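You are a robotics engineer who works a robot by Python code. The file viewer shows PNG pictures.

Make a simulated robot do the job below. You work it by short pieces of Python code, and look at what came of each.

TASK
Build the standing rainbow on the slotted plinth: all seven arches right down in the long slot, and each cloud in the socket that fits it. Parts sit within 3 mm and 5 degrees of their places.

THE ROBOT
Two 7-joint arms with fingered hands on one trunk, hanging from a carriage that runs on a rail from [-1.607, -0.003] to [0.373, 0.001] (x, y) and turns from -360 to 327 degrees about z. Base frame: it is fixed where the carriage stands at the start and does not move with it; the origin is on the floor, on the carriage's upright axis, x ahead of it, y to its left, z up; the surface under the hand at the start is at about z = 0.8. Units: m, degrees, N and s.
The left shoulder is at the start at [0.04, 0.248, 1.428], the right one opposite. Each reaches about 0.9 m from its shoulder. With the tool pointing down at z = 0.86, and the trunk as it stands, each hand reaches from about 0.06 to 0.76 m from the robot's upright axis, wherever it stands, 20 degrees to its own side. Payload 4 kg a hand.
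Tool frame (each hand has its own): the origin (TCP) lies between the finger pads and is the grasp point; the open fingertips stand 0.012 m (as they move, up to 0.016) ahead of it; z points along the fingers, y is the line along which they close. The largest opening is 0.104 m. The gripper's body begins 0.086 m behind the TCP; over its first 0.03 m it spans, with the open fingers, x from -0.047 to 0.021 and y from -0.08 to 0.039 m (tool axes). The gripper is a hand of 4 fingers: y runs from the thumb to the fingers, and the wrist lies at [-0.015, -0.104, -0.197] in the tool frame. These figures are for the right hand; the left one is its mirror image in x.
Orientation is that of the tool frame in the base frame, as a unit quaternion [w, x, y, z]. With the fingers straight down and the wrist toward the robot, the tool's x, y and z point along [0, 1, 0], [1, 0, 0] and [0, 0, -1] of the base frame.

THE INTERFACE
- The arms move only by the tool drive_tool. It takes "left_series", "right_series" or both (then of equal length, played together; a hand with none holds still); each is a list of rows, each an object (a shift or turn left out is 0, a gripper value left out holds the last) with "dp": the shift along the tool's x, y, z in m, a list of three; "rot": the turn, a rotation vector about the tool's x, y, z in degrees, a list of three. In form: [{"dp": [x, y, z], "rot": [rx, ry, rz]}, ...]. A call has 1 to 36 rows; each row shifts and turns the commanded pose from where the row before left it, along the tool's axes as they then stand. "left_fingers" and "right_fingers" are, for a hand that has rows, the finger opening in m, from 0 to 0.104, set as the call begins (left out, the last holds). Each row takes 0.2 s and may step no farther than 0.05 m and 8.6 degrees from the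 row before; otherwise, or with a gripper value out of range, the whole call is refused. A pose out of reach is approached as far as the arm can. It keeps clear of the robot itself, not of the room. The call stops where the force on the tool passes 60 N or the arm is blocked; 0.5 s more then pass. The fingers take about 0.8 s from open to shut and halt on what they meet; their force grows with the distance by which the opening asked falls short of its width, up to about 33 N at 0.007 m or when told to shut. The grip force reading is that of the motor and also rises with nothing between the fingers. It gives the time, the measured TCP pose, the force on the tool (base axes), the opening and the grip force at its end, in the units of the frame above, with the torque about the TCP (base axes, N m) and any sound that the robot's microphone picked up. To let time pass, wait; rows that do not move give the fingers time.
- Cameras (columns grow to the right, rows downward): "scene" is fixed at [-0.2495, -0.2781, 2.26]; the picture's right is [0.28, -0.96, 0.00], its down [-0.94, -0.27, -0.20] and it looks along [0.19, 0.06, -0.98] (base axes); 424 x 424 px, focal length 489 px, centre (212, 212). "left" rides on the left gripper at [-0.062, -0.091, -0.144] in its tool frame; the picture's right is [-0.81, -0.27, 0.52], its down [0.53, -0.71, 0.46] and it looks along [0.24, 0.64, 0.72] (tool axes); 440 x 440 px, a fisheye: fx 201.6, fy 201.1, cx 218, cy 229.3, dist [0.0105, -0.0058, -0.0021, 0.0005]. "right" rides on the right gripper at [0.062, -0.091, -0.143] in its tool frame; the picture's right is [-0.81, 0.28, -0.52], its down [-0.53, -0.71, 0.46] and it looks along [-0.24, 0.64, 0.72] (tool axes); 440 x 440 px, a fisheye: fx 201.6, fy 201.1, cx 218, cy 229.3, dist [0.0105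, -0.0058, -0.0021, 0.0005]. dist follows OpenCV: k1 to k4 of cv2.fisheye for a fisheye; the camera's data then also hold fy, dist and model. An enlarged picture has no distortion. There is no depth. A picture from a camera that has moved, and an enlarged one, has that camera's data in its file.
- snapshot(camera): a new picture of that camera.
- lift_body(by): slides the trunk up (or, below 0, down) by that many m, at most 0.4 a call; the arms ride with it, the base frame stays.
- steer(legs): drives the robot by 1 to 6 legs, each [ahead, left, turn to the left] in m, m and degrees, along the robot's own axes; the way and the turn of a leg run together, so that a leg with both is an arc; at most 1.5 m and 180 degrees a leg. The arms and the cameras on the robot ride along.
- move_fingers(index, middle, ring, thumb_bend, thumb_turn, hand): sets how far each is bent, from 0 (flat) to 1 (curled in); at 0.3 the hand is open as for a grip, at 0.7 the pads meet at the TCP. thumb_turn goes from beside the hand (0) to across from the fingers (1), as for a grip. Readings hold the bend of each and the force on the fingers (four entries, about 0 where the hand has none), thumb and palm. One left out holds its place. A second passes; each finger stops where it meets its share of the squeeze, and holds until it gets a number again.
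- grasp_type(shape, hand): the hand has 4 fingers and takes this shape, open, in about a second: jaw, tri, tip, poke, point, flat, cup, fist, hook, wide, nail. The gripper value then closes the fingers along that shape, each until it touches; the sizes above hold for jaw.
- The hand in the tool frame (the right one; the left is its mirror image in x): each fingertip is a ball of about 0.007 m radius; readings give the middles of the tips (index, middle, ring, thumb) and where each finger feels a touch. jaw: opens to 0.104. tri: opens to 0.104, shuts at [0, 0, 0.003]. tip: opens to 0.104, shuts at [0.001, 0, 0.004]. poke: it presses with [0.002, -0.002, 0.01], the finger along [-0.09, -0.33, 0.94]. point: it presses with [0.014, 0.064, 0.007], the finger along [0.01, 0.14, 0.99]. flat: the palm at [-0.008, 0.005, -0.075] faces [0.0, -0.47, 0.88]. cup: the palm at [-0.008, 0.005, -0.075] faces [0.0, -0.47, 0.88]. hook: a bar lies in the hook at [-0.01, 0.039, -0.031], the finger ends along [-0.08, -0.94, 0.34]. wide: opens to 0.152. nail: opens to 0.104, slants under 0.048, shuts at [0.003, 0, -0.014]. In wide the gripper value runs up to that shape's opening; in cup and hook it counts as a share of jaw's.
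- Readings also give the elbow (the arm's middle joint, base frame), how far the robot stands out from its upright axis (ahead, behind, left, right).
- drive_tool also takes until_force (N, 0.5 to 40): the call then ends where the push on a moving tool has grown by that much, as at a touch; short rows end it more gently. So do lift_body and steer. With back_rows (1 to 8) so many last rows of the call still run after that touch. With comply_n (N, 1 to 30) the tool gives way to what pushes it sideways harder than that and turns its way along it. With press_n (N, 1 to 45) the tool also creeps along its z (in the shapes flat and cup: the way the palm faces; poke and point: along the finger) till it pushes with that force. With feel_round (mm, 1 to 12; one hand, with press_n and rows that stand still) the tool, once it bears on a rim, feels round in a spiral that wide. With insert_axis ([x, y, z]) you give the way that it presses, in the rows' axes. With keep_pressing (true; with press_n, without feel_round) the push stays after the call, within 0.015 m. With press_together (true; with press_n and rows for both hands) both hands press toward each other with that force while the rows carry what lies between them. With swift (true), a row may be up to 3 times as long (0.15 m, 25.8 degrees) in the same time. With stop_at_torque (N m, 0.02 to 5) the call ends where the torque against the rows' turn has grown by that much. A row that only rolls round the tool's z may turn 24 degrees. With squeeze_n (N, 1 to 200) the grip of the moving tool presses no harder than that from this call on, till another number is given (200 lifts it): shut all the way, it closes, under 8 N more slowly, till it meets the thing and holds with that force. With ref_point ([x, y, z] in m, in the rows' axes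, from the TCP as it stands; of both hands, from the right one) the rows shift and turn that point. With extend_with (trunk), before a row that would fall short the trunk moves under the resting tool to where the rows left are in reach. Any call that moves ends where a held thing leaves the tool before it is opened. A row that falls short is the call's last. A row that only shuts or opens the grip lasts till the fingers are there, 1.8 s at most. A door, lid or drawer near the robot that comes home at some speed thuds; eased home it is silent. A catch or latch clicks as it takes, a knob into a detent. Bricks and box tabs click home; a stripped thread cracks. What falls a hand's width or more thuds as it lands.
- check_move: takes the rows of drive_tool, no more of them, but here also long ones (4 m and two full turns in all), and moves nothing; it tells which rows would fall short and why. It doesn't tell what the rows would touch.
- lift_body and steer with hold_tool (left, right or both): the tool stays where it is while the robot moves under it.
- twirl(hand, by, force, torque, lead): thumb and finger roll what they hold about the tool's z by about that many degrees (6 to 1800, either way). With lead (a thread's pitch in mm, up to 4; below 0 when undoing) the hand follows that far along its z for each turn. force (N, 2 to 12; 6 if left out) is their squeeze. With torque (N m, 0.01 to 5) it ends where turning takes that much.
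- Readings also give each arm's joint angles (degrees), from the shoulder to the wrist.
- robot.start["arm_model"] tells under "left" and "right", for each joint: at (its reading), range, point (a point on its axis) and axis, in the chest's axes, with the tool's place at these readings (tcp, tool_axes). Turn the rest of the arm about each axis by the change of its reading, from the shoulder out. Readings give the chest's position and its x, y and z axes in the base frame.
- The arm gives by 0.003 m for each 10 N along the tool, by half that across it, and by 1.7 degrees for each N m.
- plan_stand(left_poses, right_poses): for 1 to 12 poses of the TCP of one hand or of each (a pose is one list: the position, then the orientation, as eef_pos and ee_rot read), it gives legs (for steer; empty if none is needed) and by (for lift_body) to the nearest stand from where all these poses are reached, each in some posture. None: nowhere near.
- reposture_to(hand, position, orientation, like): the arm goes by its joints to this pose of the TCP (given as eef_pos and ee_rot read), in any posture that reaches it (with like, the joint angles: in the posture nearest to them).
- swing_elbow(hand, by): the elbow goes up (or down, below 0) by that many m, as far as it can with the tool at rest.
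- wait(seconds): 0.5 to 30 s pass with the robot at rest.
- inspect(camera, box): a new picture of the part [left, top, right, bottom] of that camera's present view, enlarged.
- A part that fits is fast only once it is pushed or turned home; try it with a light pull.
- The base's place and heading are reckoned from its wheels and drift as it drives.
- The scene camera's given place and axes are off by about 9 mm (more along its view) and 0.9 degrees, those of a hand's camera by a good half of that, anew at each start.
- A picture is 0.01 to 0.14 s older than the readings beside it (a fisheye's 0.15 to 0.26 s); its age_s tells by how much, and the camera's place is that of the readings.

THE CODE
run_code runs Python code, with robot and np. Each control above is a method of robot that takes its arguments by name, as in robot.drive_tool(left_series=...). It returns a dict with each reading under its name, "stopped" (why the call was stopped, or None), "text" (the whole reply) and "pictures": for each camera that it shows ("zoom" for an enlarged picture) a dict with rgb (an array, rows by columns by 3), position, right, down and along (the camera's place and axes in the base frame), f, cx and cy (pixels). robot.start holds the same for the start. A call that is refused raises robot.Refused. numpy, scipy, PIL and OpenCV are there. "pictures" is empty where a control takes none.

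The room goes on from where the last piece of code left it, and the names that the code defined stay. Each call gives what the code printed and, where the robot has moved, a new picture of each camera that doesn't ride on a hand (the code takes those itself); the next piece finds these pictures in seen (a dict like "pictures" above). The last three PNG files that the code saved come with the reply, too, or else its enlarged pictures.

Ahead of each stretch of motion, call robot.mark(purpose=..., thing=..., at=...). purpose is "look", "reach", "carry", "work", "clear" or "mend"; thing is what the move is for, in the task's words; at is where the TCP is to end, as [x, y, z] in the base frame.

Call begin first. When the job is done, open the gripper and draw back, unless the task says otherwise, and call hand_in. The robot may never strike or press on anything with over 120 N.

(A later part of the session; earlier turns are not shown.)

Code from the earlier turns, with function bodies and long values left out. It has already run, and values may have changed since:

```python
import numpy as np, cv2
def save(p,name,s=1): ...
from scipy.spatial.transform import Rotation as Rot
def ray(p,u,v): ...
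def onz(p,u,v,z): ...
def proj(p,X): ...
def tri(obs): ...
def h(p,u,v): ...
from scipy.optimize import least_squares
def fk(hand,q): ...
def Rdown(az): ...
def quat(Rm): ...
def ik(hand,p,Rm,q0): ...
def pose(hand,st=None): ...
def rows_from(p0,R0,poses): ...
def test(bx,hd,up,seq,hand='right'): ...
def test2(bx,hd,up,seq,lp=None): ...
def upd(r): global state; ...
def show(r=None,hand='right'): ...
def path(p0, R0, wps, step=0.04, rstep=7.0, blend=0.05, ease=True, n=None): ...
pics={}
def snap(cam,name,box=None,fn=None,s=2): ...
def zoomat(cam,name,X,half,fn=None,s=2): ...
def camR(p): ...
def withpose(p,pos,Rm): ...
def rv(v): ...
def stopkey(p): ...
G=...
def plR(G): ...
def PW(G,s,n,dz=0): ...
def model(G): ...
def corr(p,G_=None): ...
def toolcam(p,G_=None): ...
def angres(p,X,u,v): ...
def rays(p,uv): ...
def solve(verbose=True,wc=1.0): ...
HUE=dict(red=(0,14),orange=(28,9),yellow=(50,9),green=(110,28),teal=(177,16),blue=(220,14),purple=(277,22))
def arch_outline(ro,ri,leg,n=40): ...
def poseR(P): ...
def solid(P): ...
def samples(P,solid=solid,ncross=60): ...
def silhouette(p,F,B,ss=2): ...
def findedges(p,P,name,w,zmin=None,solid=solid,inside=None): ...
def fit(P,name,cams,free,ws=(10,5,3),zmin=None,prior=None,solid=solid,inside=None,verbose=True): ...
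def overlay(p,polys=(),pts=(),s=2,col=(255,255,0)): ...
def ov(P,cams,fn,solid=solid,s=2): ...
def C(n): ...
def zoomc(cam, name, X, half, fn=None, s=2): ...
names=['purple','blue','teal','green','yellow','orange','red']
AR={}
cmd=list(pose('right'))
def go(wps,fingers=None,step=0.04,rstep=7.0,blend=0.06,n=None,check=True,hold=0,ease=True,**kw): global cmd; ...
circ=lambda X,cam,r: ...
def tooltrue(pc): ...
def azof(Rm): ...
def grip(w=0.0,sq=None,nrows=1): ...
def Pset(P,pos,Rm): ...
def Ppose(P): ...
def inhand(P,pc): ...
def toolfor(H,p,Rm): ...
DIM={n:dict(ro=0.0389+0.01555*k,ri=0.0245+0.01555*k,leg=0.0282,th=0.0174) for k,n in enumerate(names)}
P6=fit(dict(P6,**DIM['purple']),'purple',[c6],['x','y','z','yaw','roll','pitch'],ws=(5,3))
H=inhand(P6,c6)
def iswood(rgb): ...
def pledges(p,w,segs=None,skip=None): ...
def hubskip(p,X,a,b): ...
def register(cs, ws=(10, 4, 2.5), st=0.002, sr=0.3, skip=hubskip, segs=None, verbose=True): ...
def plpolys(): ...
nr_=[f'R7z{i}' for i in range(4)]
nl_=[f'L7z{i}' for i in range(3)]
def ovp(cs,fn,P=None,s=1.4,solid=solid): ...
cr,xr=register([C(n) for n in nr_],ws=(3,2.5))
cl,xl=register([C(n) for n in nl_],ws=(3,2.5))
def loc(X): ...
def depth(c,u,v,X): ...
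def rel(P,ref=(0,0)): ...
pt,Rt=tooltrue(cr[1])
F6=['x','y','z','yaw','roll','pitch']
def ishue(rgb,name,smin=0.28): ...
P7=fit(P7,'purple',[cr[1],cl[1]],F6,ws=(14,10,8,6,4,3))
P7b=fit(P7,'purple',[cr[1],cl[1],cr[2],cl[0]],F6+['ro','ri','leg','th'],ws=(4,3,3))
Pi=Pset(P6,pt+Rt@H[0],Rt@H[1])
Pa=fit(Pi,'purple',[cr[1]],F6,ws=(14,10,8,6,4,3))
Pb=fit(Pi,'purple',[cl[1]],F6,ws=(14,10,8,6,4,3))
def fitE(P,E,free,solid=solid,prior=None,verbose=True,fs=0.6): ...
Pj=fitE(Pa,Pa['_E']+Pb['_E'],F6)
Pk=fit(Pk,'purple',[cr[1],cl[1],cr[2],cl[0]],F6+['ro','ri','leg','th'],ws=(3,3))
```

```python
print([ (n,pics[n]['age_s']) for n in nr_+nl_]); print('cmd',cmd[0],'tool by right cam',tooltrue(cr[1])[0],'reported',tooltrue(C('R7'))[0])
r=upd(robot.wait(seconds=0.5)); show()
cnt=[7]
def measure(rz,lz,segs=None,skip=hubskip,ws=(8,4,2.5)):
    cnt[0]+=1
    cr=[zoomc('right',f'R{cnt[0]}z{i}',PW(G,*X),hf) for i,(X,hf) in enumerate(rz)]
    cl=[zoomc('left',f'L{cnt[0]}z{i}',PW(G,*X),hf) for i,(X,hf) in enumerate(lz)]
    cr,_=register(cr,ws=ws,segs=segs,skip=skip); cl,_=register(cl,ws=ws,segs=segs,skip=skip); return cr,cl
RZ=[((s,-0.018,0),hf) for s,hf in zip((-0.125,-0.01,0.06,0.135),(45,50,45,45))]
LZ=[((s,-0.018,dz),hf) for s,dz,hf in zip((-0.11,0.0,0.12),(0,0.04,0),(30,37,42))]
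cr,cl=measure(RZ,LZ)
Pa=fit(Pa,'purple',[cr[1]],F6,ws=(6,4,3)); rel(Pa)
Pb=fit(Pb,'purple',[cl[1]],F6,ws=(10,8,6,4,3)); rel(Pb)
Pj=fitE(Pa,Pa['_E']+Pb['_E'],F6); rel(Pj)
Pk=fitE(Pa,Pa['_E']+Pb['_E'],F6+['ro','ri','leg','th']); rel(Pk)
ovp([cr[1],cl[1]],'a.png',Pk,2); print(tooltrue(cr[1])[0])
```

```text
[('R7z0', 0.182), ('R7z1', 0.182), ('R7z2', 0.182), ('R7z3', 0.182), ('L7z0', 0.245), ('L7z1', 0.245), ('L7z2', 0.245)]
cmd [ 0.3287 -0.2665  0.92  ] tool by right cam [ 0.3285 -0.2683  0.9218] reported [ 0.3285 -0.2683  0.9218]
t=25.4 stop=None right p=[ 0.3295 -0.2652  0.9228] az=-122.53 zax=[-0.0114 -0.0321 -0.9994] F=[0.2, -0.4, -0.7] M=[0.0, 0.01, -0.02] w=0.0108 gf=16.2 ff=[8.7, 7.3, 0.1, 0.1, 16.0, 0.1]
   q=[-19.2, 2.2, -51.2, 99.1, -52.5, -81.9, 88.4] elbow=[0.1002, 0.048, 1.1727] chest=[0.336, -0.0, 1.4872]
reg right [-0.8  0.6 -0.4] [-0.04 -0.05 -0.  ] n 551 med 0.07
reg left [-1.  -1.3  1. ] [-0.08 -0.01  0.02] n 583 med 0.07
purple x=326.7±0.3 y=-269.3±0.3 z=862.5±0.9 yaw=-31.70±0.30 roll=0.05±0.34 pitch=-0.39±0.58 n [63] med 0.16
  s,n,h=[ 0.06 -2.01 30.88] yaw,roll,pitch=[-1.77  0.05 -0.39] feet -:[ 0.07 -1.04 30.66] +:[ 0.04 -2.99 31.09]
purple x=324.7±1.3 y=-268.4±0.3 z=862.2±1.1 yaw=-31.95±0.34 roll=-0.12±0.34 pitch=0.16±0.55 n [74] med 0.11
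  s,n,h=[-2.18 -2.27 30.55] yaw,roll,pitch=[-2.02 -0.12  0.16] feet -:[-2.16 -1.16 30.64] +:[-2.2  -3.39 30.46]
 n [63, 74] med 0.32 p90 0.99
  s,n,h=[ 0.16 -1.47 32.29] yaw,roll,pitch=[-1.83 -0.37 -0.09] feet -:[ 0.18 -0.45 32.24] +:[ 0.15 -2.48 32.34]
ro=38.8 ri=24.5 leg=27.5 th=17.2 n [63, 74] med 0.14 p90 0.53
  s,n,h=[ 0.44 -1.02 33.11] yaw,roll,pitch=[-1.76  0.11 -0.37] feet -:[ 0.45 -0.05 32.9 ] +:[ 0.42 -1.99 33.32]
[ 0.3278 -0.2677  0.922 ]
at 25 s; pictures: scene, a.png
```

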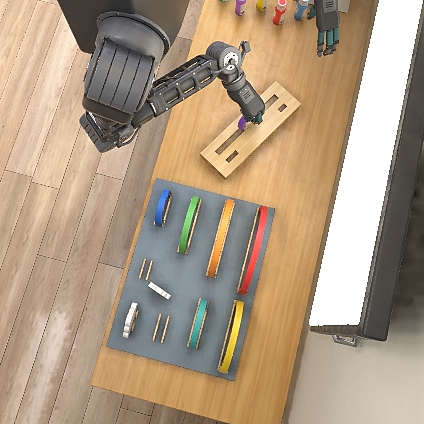

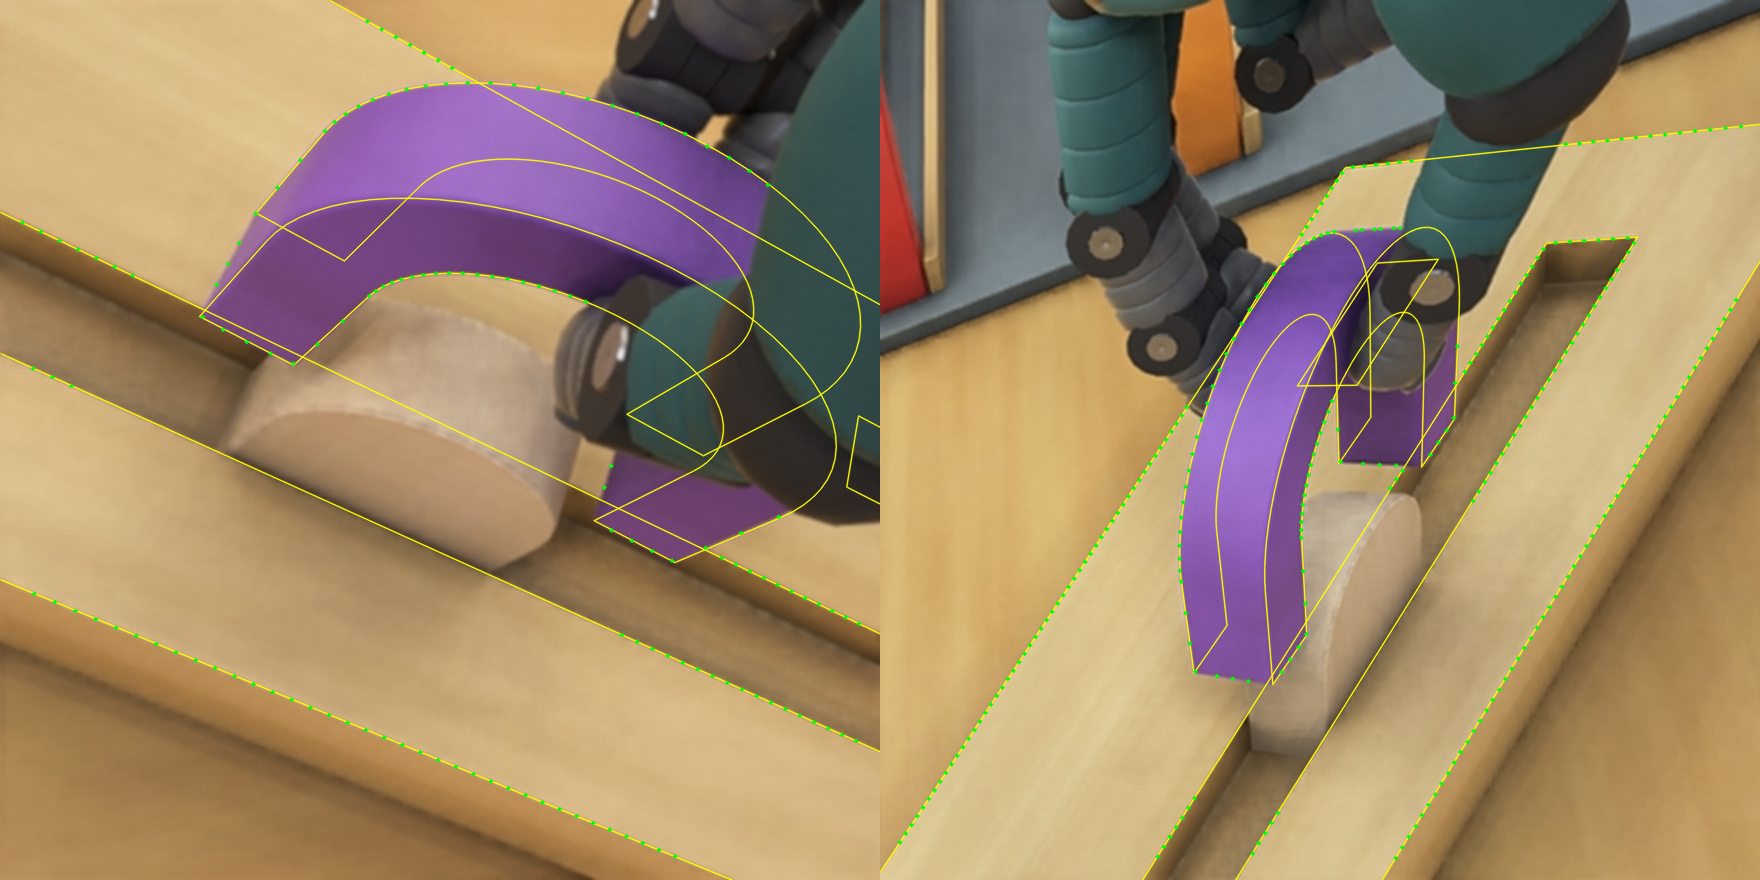

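```python
for k,n in enumerate(names): DIM[n]=dict(ro=0.0388+0.0156*k,ri=0.0245+0.0156*k,leg=0.0275,th=0.0172)
def goal(P,pc,snh,yaw=0.):
    # commanded tool pose that brings part P to (s,n,h) on the plinth, upright
    p,Rm=Ppose(P); Rd=plR(G)@rv([0,0,np.radians(yaw)])
    if (Rd.T@Rm)[0,0]<0: Rm=Rm@rv([0,0,np.pi])
    dR=Rd@Rm.T; pt,Rt=tooltrue(pc); new=PW(G,*snh)+dR@(pt-p)
    return cmd[0]+(new-pt),dR@cmd[1]
def predict(P,Hh,pc):
    pt,Rt=tooltrue(pc); return Pset(P,pt+Rt@Hh[0],Rt@Hh[1])
def both(P,name,ra,la,ws=(10,6,4,3),solid=solid,inside=None,extra=(),ref=(0,0)):
    Pa=fit(P,name,ra,F6,ws=ws,solid=solid,inside=inside,verbose=False); print('R',end=''); rel(Pa,ref)
    Pb=fit(Pa,name,la,F6,ws=ws,solid=solid,inside=inside,verbose=False); print('L',end=''); rel(Pb,ref)
    Pj=fitE(Pa,Pa['_E']+Pb['_E'],F6,solid); Pj=fit(Pj,name,ra+la,F6,ws=(3,),solid=solid,inside=inside); print('J',end=''); rel(Pj,ref)
    return Pj
H=inhand(Pk,cr[1]); Pcur=Pk
p1,R1=goal(Pk,cr[1],(0,0,0.004))
go([(p1+[0,0,0.018],R1),(p1,R1)],step=0.012,blend=0.006,hold=2)
LZ[1]=((0,-0.018,0.02),37)
cr,cl=measure(RZ,LZ)
Pcur=both(predict(dict(Pk,**DIM['purple']),H,cr[1]),'purple',[cr[1]],[cl[1]])
ovp([cr[1],cl[1]],'a.png',Pcur,2)
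```

```text
t=26.8 stop=None right p=[ 0.3291 -0.2646  0.893 ] az=-120.85 zax=[-0.0132 -0.0254 -0.9996] F=[0.1, 0.5, -0.7] M=[0.01, 0.01, -0.01] w=0.0108 gf=16.0 ff=[8.5, 7.2, 0.0, 0.0, 16.0, 0.0]
   q=[-17.4, 2.8, -51.8, 94.0, -51.4, -79.0, 90.6] elbow=[0.0965, 0.0382, 1.1714] chest=[0.3359, -0.0, 1.4868]
   rows 7 read-cmd mm [-0.1  0.9  2.1] tips [[0.009, 0.013, 0.0039], [-0.0085, 0.0121, 0.0037], [-0.0256, -0.0046, -0.066], [-0.0002, -0.0154, 0.0031]]
    ['right_touch: [[0.0075, 0.0083, 0.004], [-0.0083, 0.0082, 0.0038], -, [0.0005, -0.0099, 0.003]]']
reg right [ 0.2 -0.1 -0.5] [-0.08 -0.13  0.01] n 496 med 0.08
reg left [-1.1 -1.4  1.1] [-0.07 -0.03  0.02] n 571 med 0.09
R  s,n,h=[-0.22  1.08  4.04] yaw,roll,pitch=[ 0.31  0.22 -0.06] feet -:[-0.22  0.9   4.01] +:[-0.22  1.25  4.08]
L  s,n,h=[0.49 1.28 4.53] yaw,roll,pitch=[0.07 0.19 0.1 ] feet -:[0.49 1.24 4.59] +:[0.49 1.32 4.48]
 n [61, 68] med 0.24 p90 0.49
purple x=327.9±0.3 y=-266.6±0.2 z=835.3±0.3 yaw=-29.76±0.23 roll=0.28±0.25 pitch=-0.08±0.57 n [61, 69] med 0.24
J  s,n,h=[-0.3   0.91  3.67] yaw,roll,pitch=[ 0.17  0.28 -0.08] feet -:[-0.3   0.82  3.63] +:[-0.3   1.01  3.72]
at 27 s; pictures: scene, a.png
```

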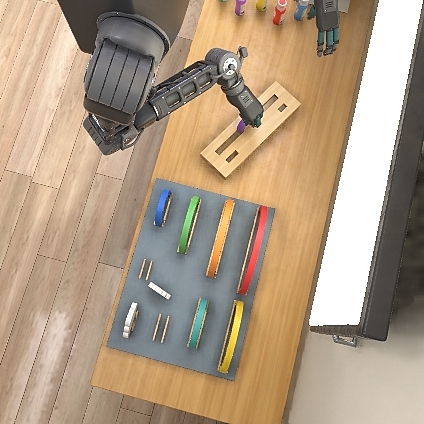

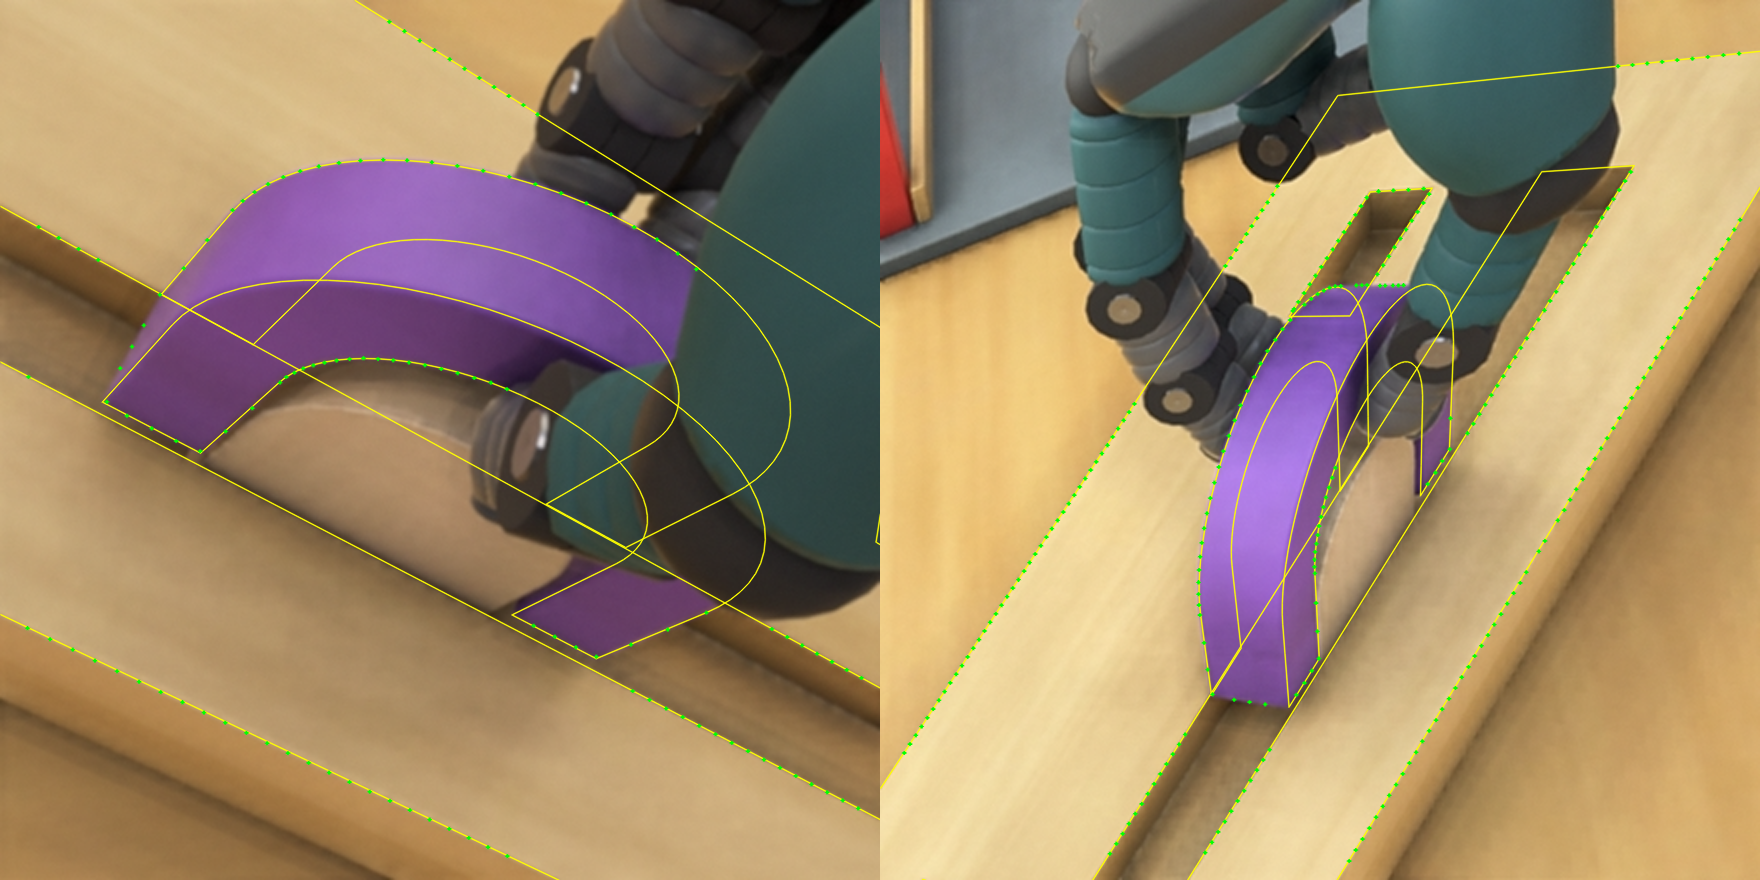

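```python
H=inhand(Pcur,cr[1])
p1,R1=goal(Pcur,cr[1],(0,0,0.003))
def insert(p1,R1,depth,uf=4,st=0.0025):
    # first the sideways correction, then straight down in short rows
    global cmd
    n=int(np.ceil(depth/st)); ps=[(p1,R1)]+[(p1-[0,0,depth*(i+1)/n],R1) for i in range(n)]
    rows=rows_from(cmd[0],cmd[1],ps); z0=pose('right')[0][2]
    r=upd(robot.drive_tool(right_series=rows,until_force=uf)); show()
    cmd=list(pose('right')) if r['stopped'] else [ps[-1][0],ps[-1][1]]
    print('   went down',round((z0-pose('right')[0][2])*1000,1),[l for l in r['text'].split('\n') if ':' not in l or any(w in l for w in('sound','heard','touch','short','stopp'))]); return r
r=insert(p1,R1,0.003+0.0135+0.002)
r=upd(robot.wait(seconds=0.5)); print(r['right_mean force'],r['right_moment'])
cr,cl=measure(RZ,LZ)
def fit_in(P,name,cams,ws=(10,6,4,3),**kw):
    Q=fit(P,name,cams,F6,ws=ws,zmin=G['pz']+0.006,**kw); rel(Q); return Q
Pcur=fit_in(predict(Pcur,H,cr[1]),'purple',[cr[1],cl[1]])
ovp([cr[1],cl[1]],'a.png',Pcur,2)
```

```text
t=29.4 stop=stopped in row 9 (right hand): the force on the tool changed by as much as was asked; the commanded pose now lies on the row's line, as far along as the tool got right p=[ 0.3297 -0.266   0.8765] az=-120.85 zax=[-0.0208 -0.0378 -0.9991] F=[0.4, 0.3, -0.5] M=[0.02, -0.01, -0.01] w=0.011 gf=16.4 ff=[8.0, 6.4, 0.0, 0.0, 15.6, 0.0]
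   q=[-16.8, 2.3, -51.7, 90.4, -52.3, -77.1, 92.9] elbow=[0.1008, 0.0313, 1.1706] chest=[0.338, 0.0001, 1.487]
   went down 16.5 ['right_touch: [[0.0076, 0.0073, 0.0043], [-0.0087, 0.0081, 0.0036], -, [-0.0004, -0.0091, 0.0027]]', "stopped in row 9 (right hand): the force on the tool changed by as much as was asked; the commanded pose now lies on the row's line, as far along as the tool got"]
[0.9, 0.69, 0.35] [-0.02, -0.01, 0.0]
reg right [ 0.6 -0.3  0.4] [-0.02 -0.07  0.08] n 460 med 0.09
reg left [-1.2 -1.7  0.8] [-0.09  0.01 -0.03] n 536 med 0.08
purple x=328.3±1.3 y=-267.1±0.8 z=820.1±0.3 yaw=-30.22±0.65 roll=0.30±0.73 pitch=-1.27±2.79 n [44, 55] med 0.17
  s,n,h=[  0.35   0.69 -11.54] yaw,roll,pitch=[-0.28  0.3  -1.27] feet -:[  0.36   0.85 -12.24] +:[  0.34   0.53 -10.84]
at 30 s; pictures: scene, a.png
```

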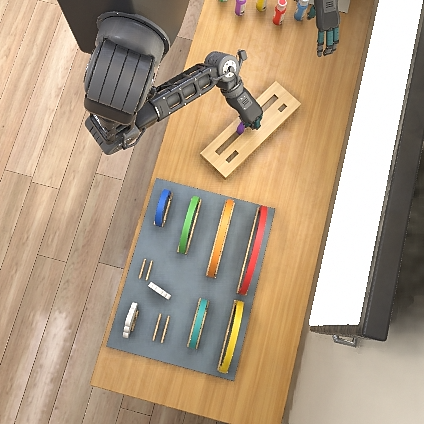

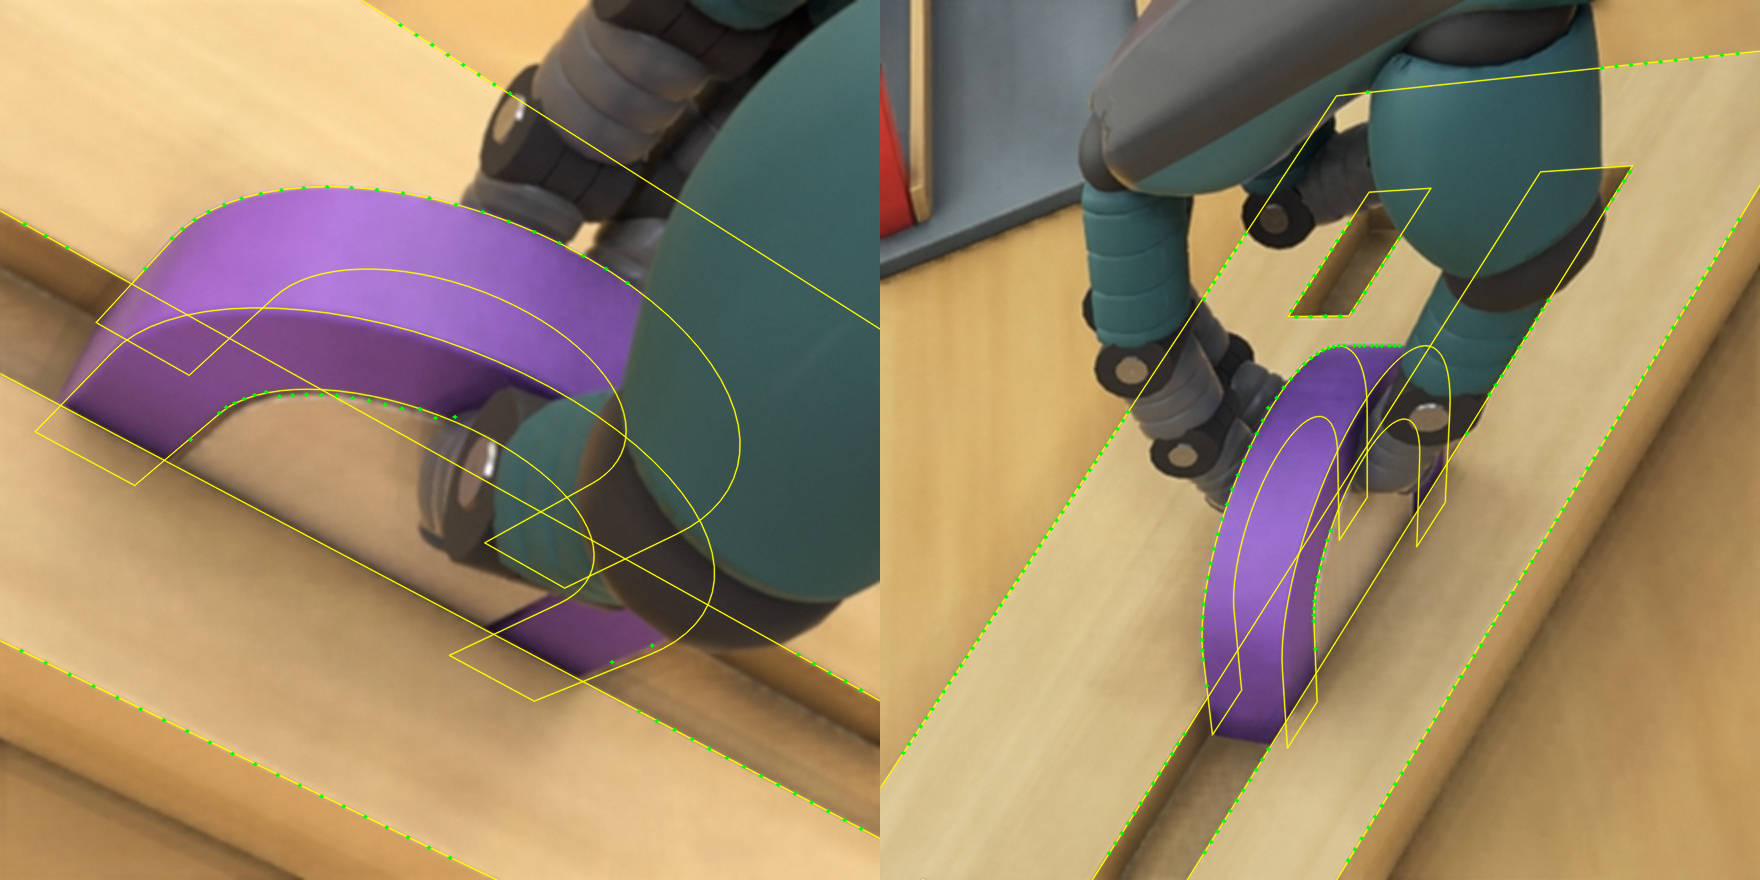

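```python
def onplane(p,u,v,X0,nrm):
    d=ray(p,u,v); o=np.array(p['position']); return o+d*((X0-o)@nrm)/(d@nrm)
pt,Rt=tooltrue(cr[1])
for uv in[(578,470),(610,395),(655,320),(715,235),(722,130),(722,20)]:
    print(uv,np.round(Rt.T@(onplane(*h(cl[1],*uv),pt,Rt[:,0])-pt)*1000))
for uv in[(330,500),(270,460),(215,370),(203,250),(200,160)]:
    print(uv,np.round(Rt.T@(onplane(*h(cl[1],*uv),pt+0.012*Rt[:,0],Rt[:,0])-pt)*1000))
print('tool above plinth',loc(pt))
s1=zoomc('scene','Sc1',(-0.231,-0.145,0.83),18); s2=zoomc('scene','Sc2',(-0.333,-0.087,0.83),22)
save(np.hstack([cv2.resize(s1['rgb'],None,fx=2,fy=2,interpolation=cv2.INTER_CUBIC),cv2.resize(s2['rgb'],None,fx=2,fy=2,interpolation=cv2.INTER_CUBIC)]),'a.png')
im=pics['R4']['rgb'][320:440,190:310]; save(im,'b.png',7)
```

```text
(578, 470) [ -0. -26.   6.]
(610, 395) [ -0. -30. -13.]
(655, 320) [ -0. -35. -31.]
(715, 235) [  0. -42. -49.]
(722, 130) [ -0. -41. -68.]
(722, 20) [ -0. -38. -86.]
(330, 500) [12. 18.  9.]
(270, 460) [12. 31. -1.]
(215, 370) [ 12.  41. -25.]
(203, 250) [ 12.  41. -55.]
(200, 160) [ 12.  39. -75.]
tool above plinth [-0.0002  0.0008  0.0452]
at 30 s; pictures: a.png, b.png
```

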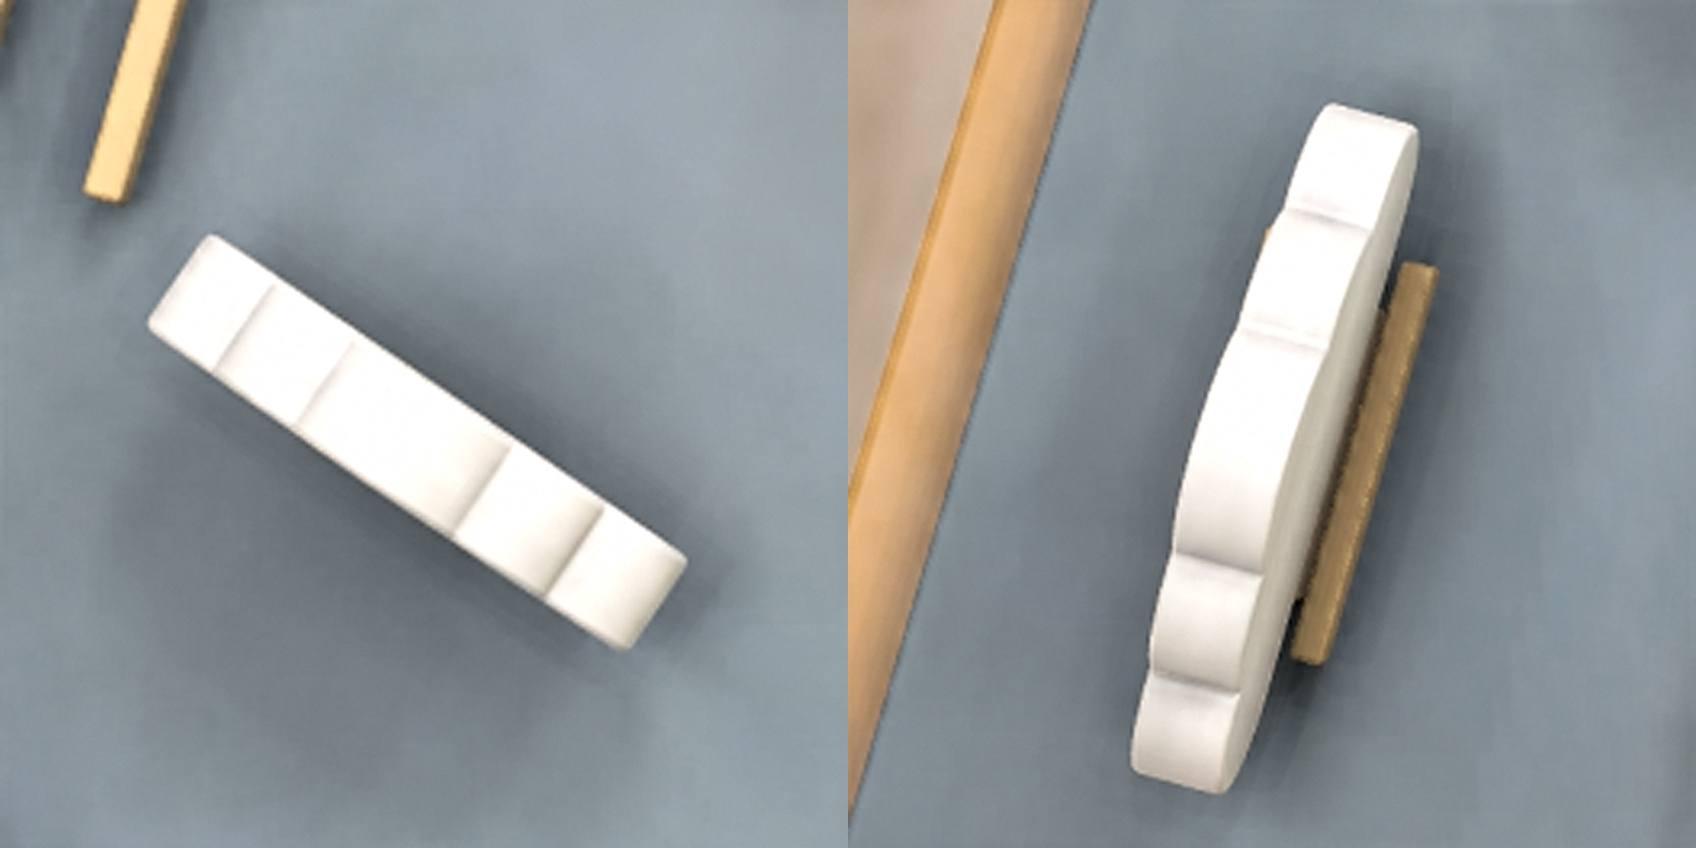

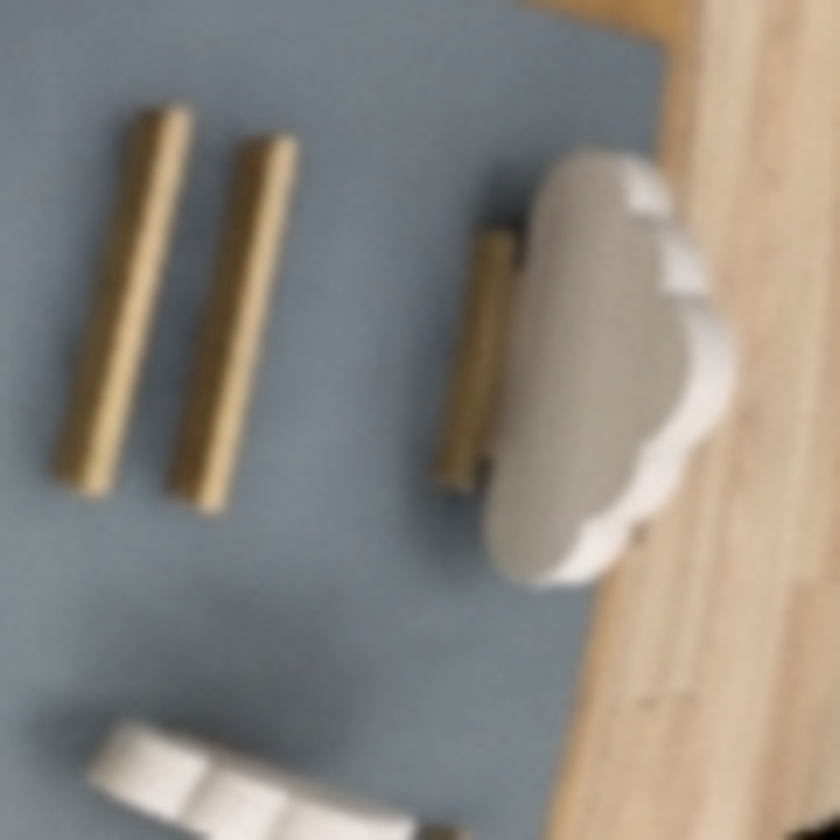

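```python
def sameas(c,ref): return withpose(c,np.array(ref['position']),np.c_[ref['right'],ref['down'],ref['along']])
M=model(G)
a=sameas(zoomc('right','R9m',M['mNE'],30),cr[0]); b=sameas(zoomc('left','L9m',M['mNE'],20),cl[0])
save(np.hstack([overlay(a,pts=proj(a,M['mNE'])),overlay(b,pts=proj(b,M['mNE']))]),'a.png')
mz=G['mz']
for n in names[1:]:
    cs=[C(n+'S'),C(n+'R'),C(n+'L')]
    AR[n]=fit(dict(AR[n],z=mz,**DIM[n]),n,cs,['x','y','z','yaw'],ws=(5,3,3),zmin=mz+0.016)
```

```text
blue x=5.8±0.3 y=-87.3±0.1 z=805.9±0.4 yaw=-0.01±0.20 n [86, 82, 75] med 0.24
teal x=-295.5±0.4 y=-277.9±0.1 z=805.3±0.4 yaw=-0.02±0.14 n [172, 69, 48] med 0.4
green x=-23.9±0.4 y=-177.4±0.1 z=806.5±0.6 yaw=0.00±0.14 n [84, 79, 70] med 0.48
yellow x=-304.2±0.4 y=-377.9±0.2 z=805.6±0.5 yaw=-0.02±0.12 n [90, 32, 31] med 0.35
orange x=-38.6±0.4 y=-277.5±0.2 z=806.9±0.5 yaw=0.04±0.12 n [98, 70, 46] med 0.52
red x=-48.6±0.4 y=-377.7±0.2 z=806.5±0.4 yaw=0.09±0.09 n [83, 62, 72] med 0.33
at 30 s; pictures: a.png
```

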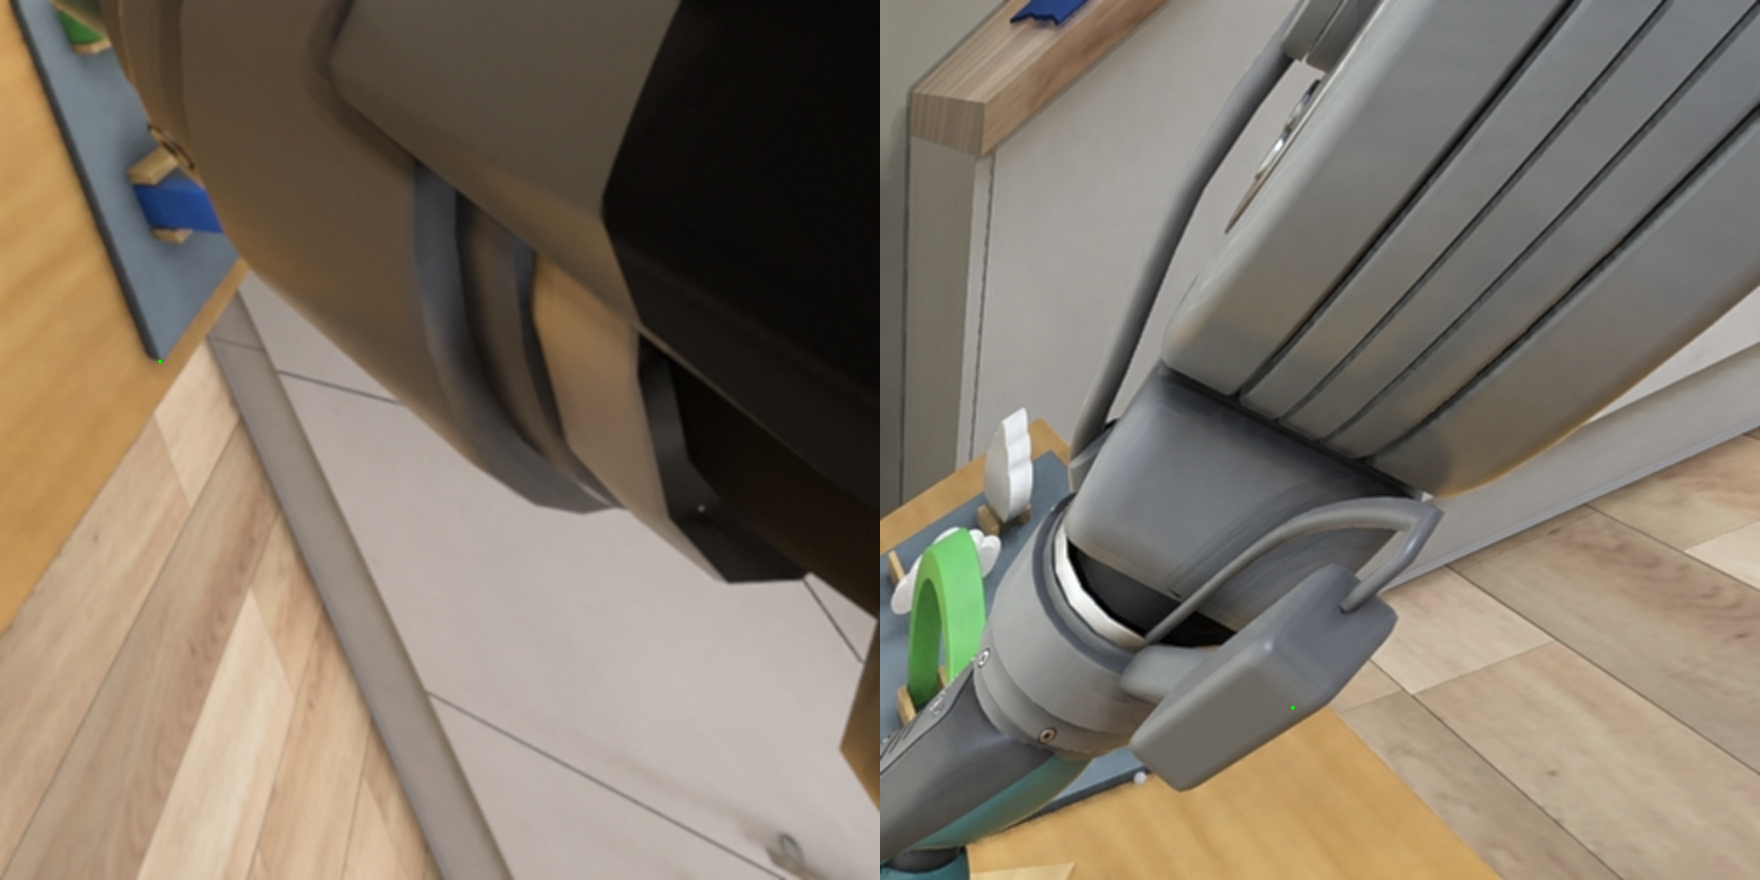

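```python
BIAS=np.array([-0.0008,-0.0010,0.002])
def release(thing,up=0.03,w=0.042):
    global cmd
    tgt=cmd[0]+[0,0,up]; robot.mark(purpose='clear',thing=thing,at=[float(v) for v in tgt])
    ps=[(cmd[0],cmd[1])]*2+[(cmd[0]+[0,0,up*f],cmd[1]) for f in(0.2,0.6,1.0)]
    r=upd(robot.drive_tool(right_series=rows_from(cmd[0],cmd[1],ps),right_fingers=w)); cmd=[tgt,cmd[1]]; show()
    print([l for l in r['text'].split('\n') if ':' not in l or any(w in l for w in('sound','heard','touch','short','stopp'))])
def grasppose(n):
    P=AR[n]; return np.array([P['x'],P['y'],0.8065+P['leg']+(P['ro']+P['ri'])/2+0.003])-BIAS,Rdown(-90)
def checkgrasp(n,half,fn='a.png'):
    P=AR[n]; cnt[0]+=1
    c=zoomc('right',f'R{cnt[0]}g',(P['x'],P['y'],0.8065+0.6*P['ro']+0.02),half)
    Q=fit(dict(P,z=0.8065),n,[c],['x','y','z','yaw'],ws=(14,8,4,3),zmin=0.822,prior=dict(z=0.002))
    pt,Rt=tooltrue(c); crown=np.array([Q['x'],Q['y'],Q['z']+Q['leg']+(Q['ro']+Q['ri'])/2])
    print('crown in tool mm',np.round(Rt.T@(crown-pt)*1000,1),'tool az',round(azof(Rt),2),'true-cmd',np.round((pt-cmd[0])*1000,1)); ov(Q,[c],fn); return Q,c
release('purple arch')
pg,Rg=grasppose('blue')
robot.mark(purpose='reach',thing='blue arch',at=[float(v) for v in pg])
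go([(cmd[0]+[-0.01,0,0.05],cmd[1]),(pg+[0.01,0,0.08],Rg),(pg,Rg)],hold=1)
Q,c=checkgrasp('blue',65)
cnt[0]+=1
cl=[zoomc('left',f'L{cnt[0]}z{i}',PW(G,*X),hf) for i,(X,hf) in enumerate(LZ)]; cl,_=register(cl)
PLACED={}
PLACED['purple']=fit_in(Pcur,'purple',[cl[1]],prior=dict(x=0.001,y=0.001,pitch=0.01)); ovp([cl[1]],'b.png',PLACED['purple'],2)
```

```text
t=32.2 stop=None right p=[ 0.3289 -0.2661  0.9065] az=-120.85 zax=[-0.0203 -0.0359 -0.9992] F=[0.3, -0.4, 0.1] M=[0.02, 0.03, 0.02] w=0.0409 gf=0.0 ff=[0.0, 0.0, 0.0, 0.0, 0.0, 0.0]
   q=[-18.3, 2.9, -51.8, 96.5, -52.4, -80.1, 89.1] elbow=[0.0941, 0.0463, 1.1721] chest=[0.3379, -0.0001, 1.487]
[]
t=35.7 stop=None right p=[ 0.0043 -0.0857  0.8844] az=-90.34 zax=[ 0.     0.004 -1.   ] F=[-0.3, -0.7, 0.3] M=[-0.01, -0.02, -0.01] w=0.0409 gf=0.1 ff=[0.0, 0.0, 0.1, 0.0, 0.0, 0.1]
   q=[-43.8, 68.4, -48.9, 113.4, -60.6, -47.6, 121.9] elbow=[-0.2097, 0.0426, 1.3762] chest=[0.3362, 0.0012, 1.4898]
   rows 16 read-cmd mm [-2.3  0.6  2.1] tips [[0.0084, 0.0283, 0.0038], [-0.0084, 0.0283, 0.0045], [-0.0248, -0.008, -0.0557], [0.0001, -0.0288, 0.0033]]
blue x=6.2±0.3 y=-87.5±0.9 z=805.2±1.5 yaw=0.09±0.58 n [53] med 0.22
crown in tool mm [1.1 1.7 1.9] tool az -90.25 true-cmd [-1.5  0.5 -0.4]
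reg left [-1.  -1.6  1.1] [-0.06 -0.02  0.03] n 739 med 0.1
purple x=328.4±0.8 y=-267.5±0.4 z=820.3±0.8 yaw=-29.68±0.32 roll=0.19±0.57 pitch=-1.26±0.44 n [65] med 0.24
  s,n,h=[  0.59   0.34 -11.36] yaw,roll,pitch=[ 0.25  0.19 -1.26] feet -:[  0.6    0.21 -12.05] +:[  0.59   0.48 -10.66]
at 36 s; pictures: scene, a.png, b.png
```

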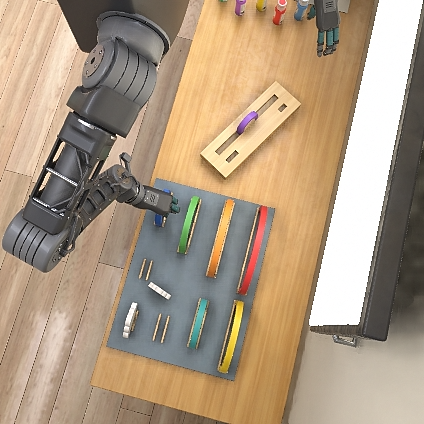

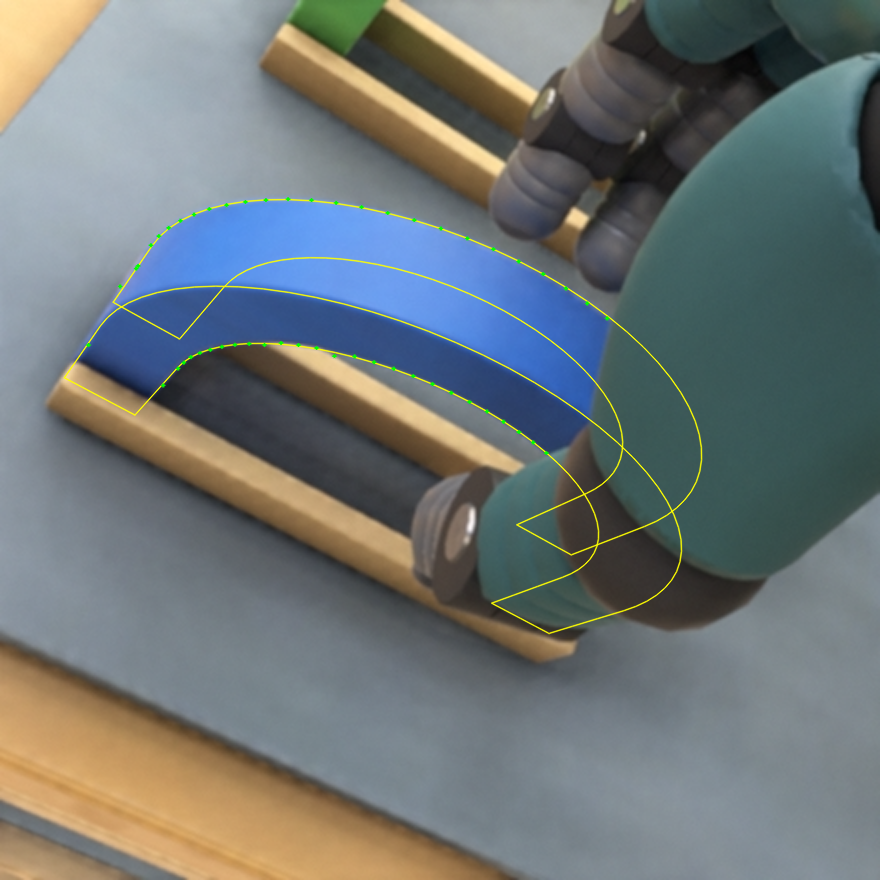

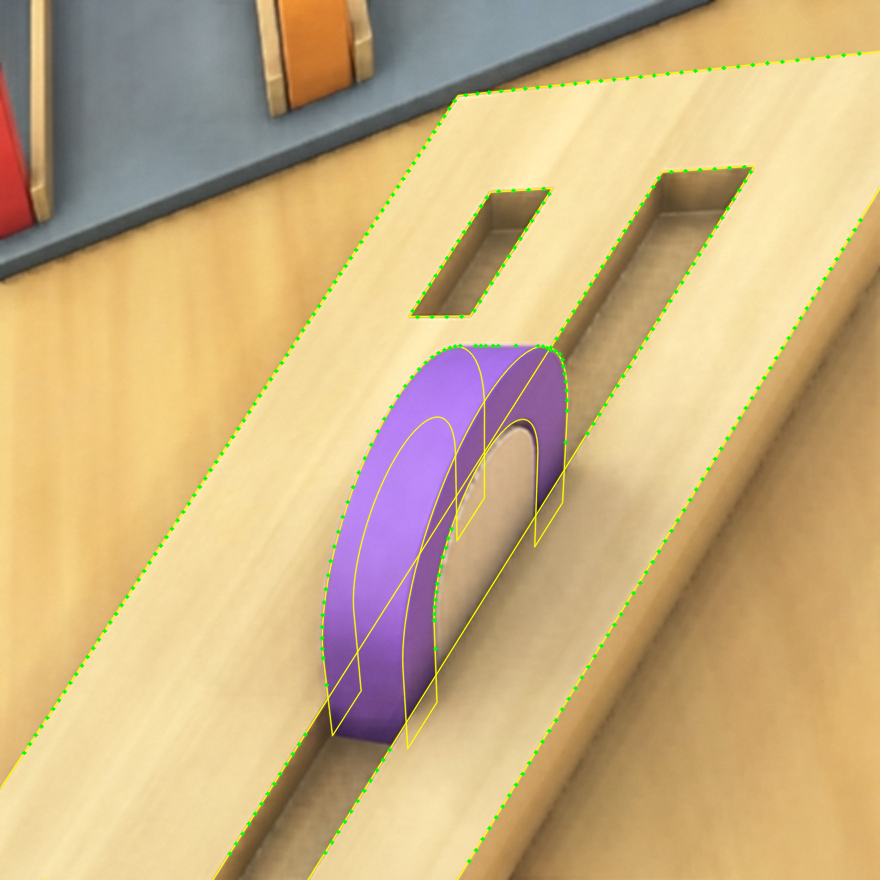

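```python
def grip(d=(0,0,0),sq=18,rot=(0,0,0)):
    global cmd
    rows=[dict(dp=[float(v) for v in d],rot=[float(v) for v in rot]),dict(dp=[0,0,0])]
    r=upd(robot.drive_tool(right_series=rows,right_fingers=0.0,squeeze_n=sq)); cmd=[cmd[0]+cmd[1]@np.array(d),cmd[1]@rv(np.radians(rot))]; show()
    print('   ',r.get('right_touch'),r.get('right_mean force'),[l for l in r['text'].split('\n') if ':' not in l or any(w in l for w in('sound','heard','short','stopp'))]); return r
def held(Q,n,half,fn='a.png',zmin=0.822):
    cnt[0]+=1
    c=zoomc('right',f'R{cnt[0]}h',(Q['x'],Q['y'],Q['z']+0.6*Q['ro']+0.02),half)
    Q=fit(Q,n,[c],F6,ws=(10,6,4,3),zmin=zmin,prior=dict(z=0.002)); Hh=inhand(Q,c); ov(Q,[c],fn)
    print('in hand',np.round(Hh[0]*1000,1),np.round(np.degrees(Rot.from_matrix(rv([np.pi,0,0]).T@Hh[1]).as_rotvec()),2)); return Q,Hh
r=grip((0.001,0.0022,0))
Q,H=held(Q,'blue',65)
```

```text
t=36.6 stop=None right p=[ 0.0048 -0.0891  0.8829] az=-90.34 zax=[ 0.     0.004 -1.   ] F=[0.5, 0.3, -0.6] M=[0.04, 0.03, 0.01] w=0.0218 gf=0.1 ff=[0.0, 0.0, 0.1, 0.0, 0.1, 0.1]
   q=[-43.5, 68.3, -48.7, 113.5, -60.1, -47.4, 121.4] elbow=[-0.2036, 0.0438, 1.3733] chest=[0.3363, 0.0011, 1.4898]
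    None None []
blue x=5.9±0.8 y=-88.3±0.7 z=806.7±1.0 yaw=0.42±0.33 roll=0.54±0.85 pitch=1.96±1.90 n [63] med 0.16
in hand [ 0.2 -1.  76.9] [0.38 1.84 0.67]
at 37 s; pictures: scene, a.png
```

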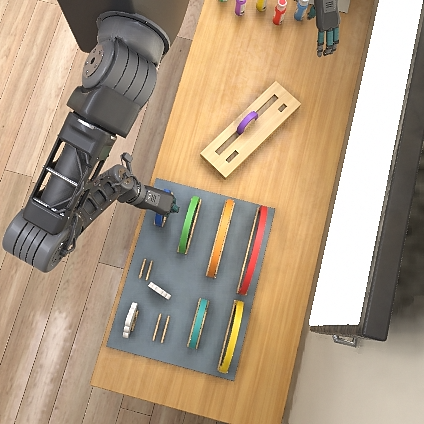

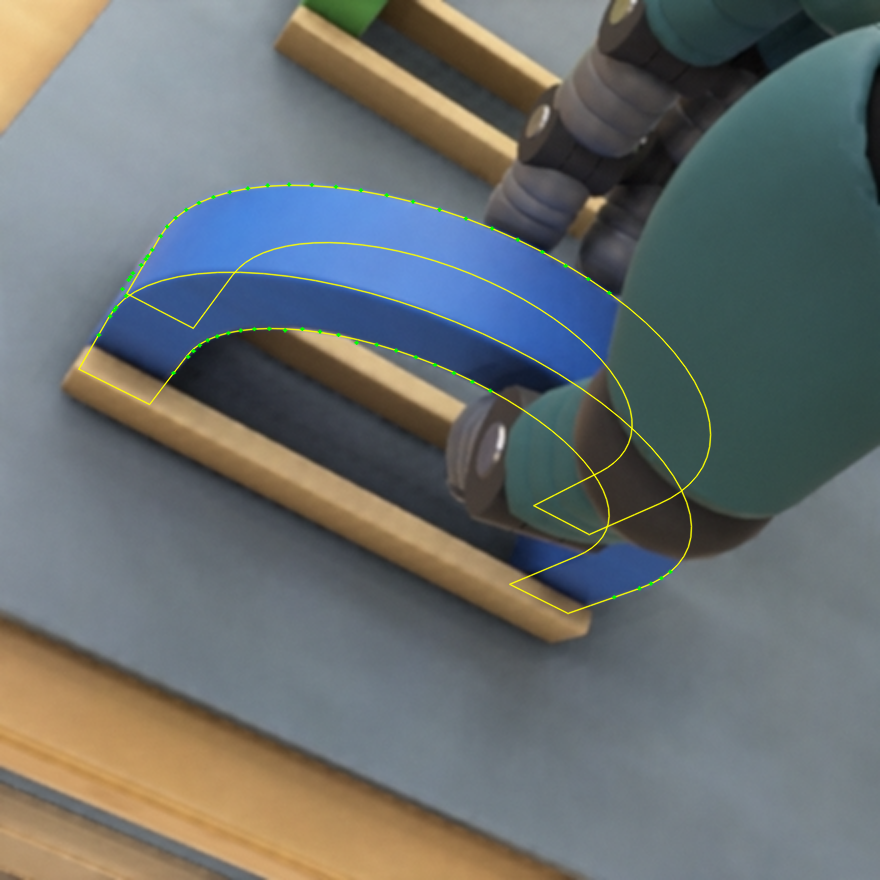

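```python
r=upd(robot.wait(seconds=0.7)); show(); print(r.get('right_touch'),r['right_mean force'])
Q,H=held(dict(Q,pitch=0.),'blue',65)
```

```text
t=37.4 stop=None right p=[ 0.0048 -0.0889  0.8828] az=-90.34 zax=[ 0.     0.004 -1.   ] F=[0.6, 0.3, -0.3] M=[-0.03, -0.01, 0.0] w=0.0127 gf=18.5 ff=[4.2, 2.5, 0.0, 0.1, 6.4, 0.0]
   q=[-43.5, 68.3, -48.7, 113.5, -60.1, -47.4, 121.4] elbow=[-0.2036, 0.0438, 1.3733] chest=[0.3363, 0.0011, 1.4898]
[[0.0093, 0.0057, 0.0042], [-0.0087, 0.0059, 0.0041], None, [0.0002, -0.0125, 0.0028]] [-0.17, 0.12, -0.21]
blue x=6.0±0.9 y=-88.3±0.7 z=806.5±0.7 yaw=0.15±0.32 roll=-0.21±0.70 pitch=1.65±1.99 n [62] med 0.16
in hand [ 0.2 -0.7 76.9] [-0.39  1.52  0.38]
at 37 s; pictures: scene, a.png
```

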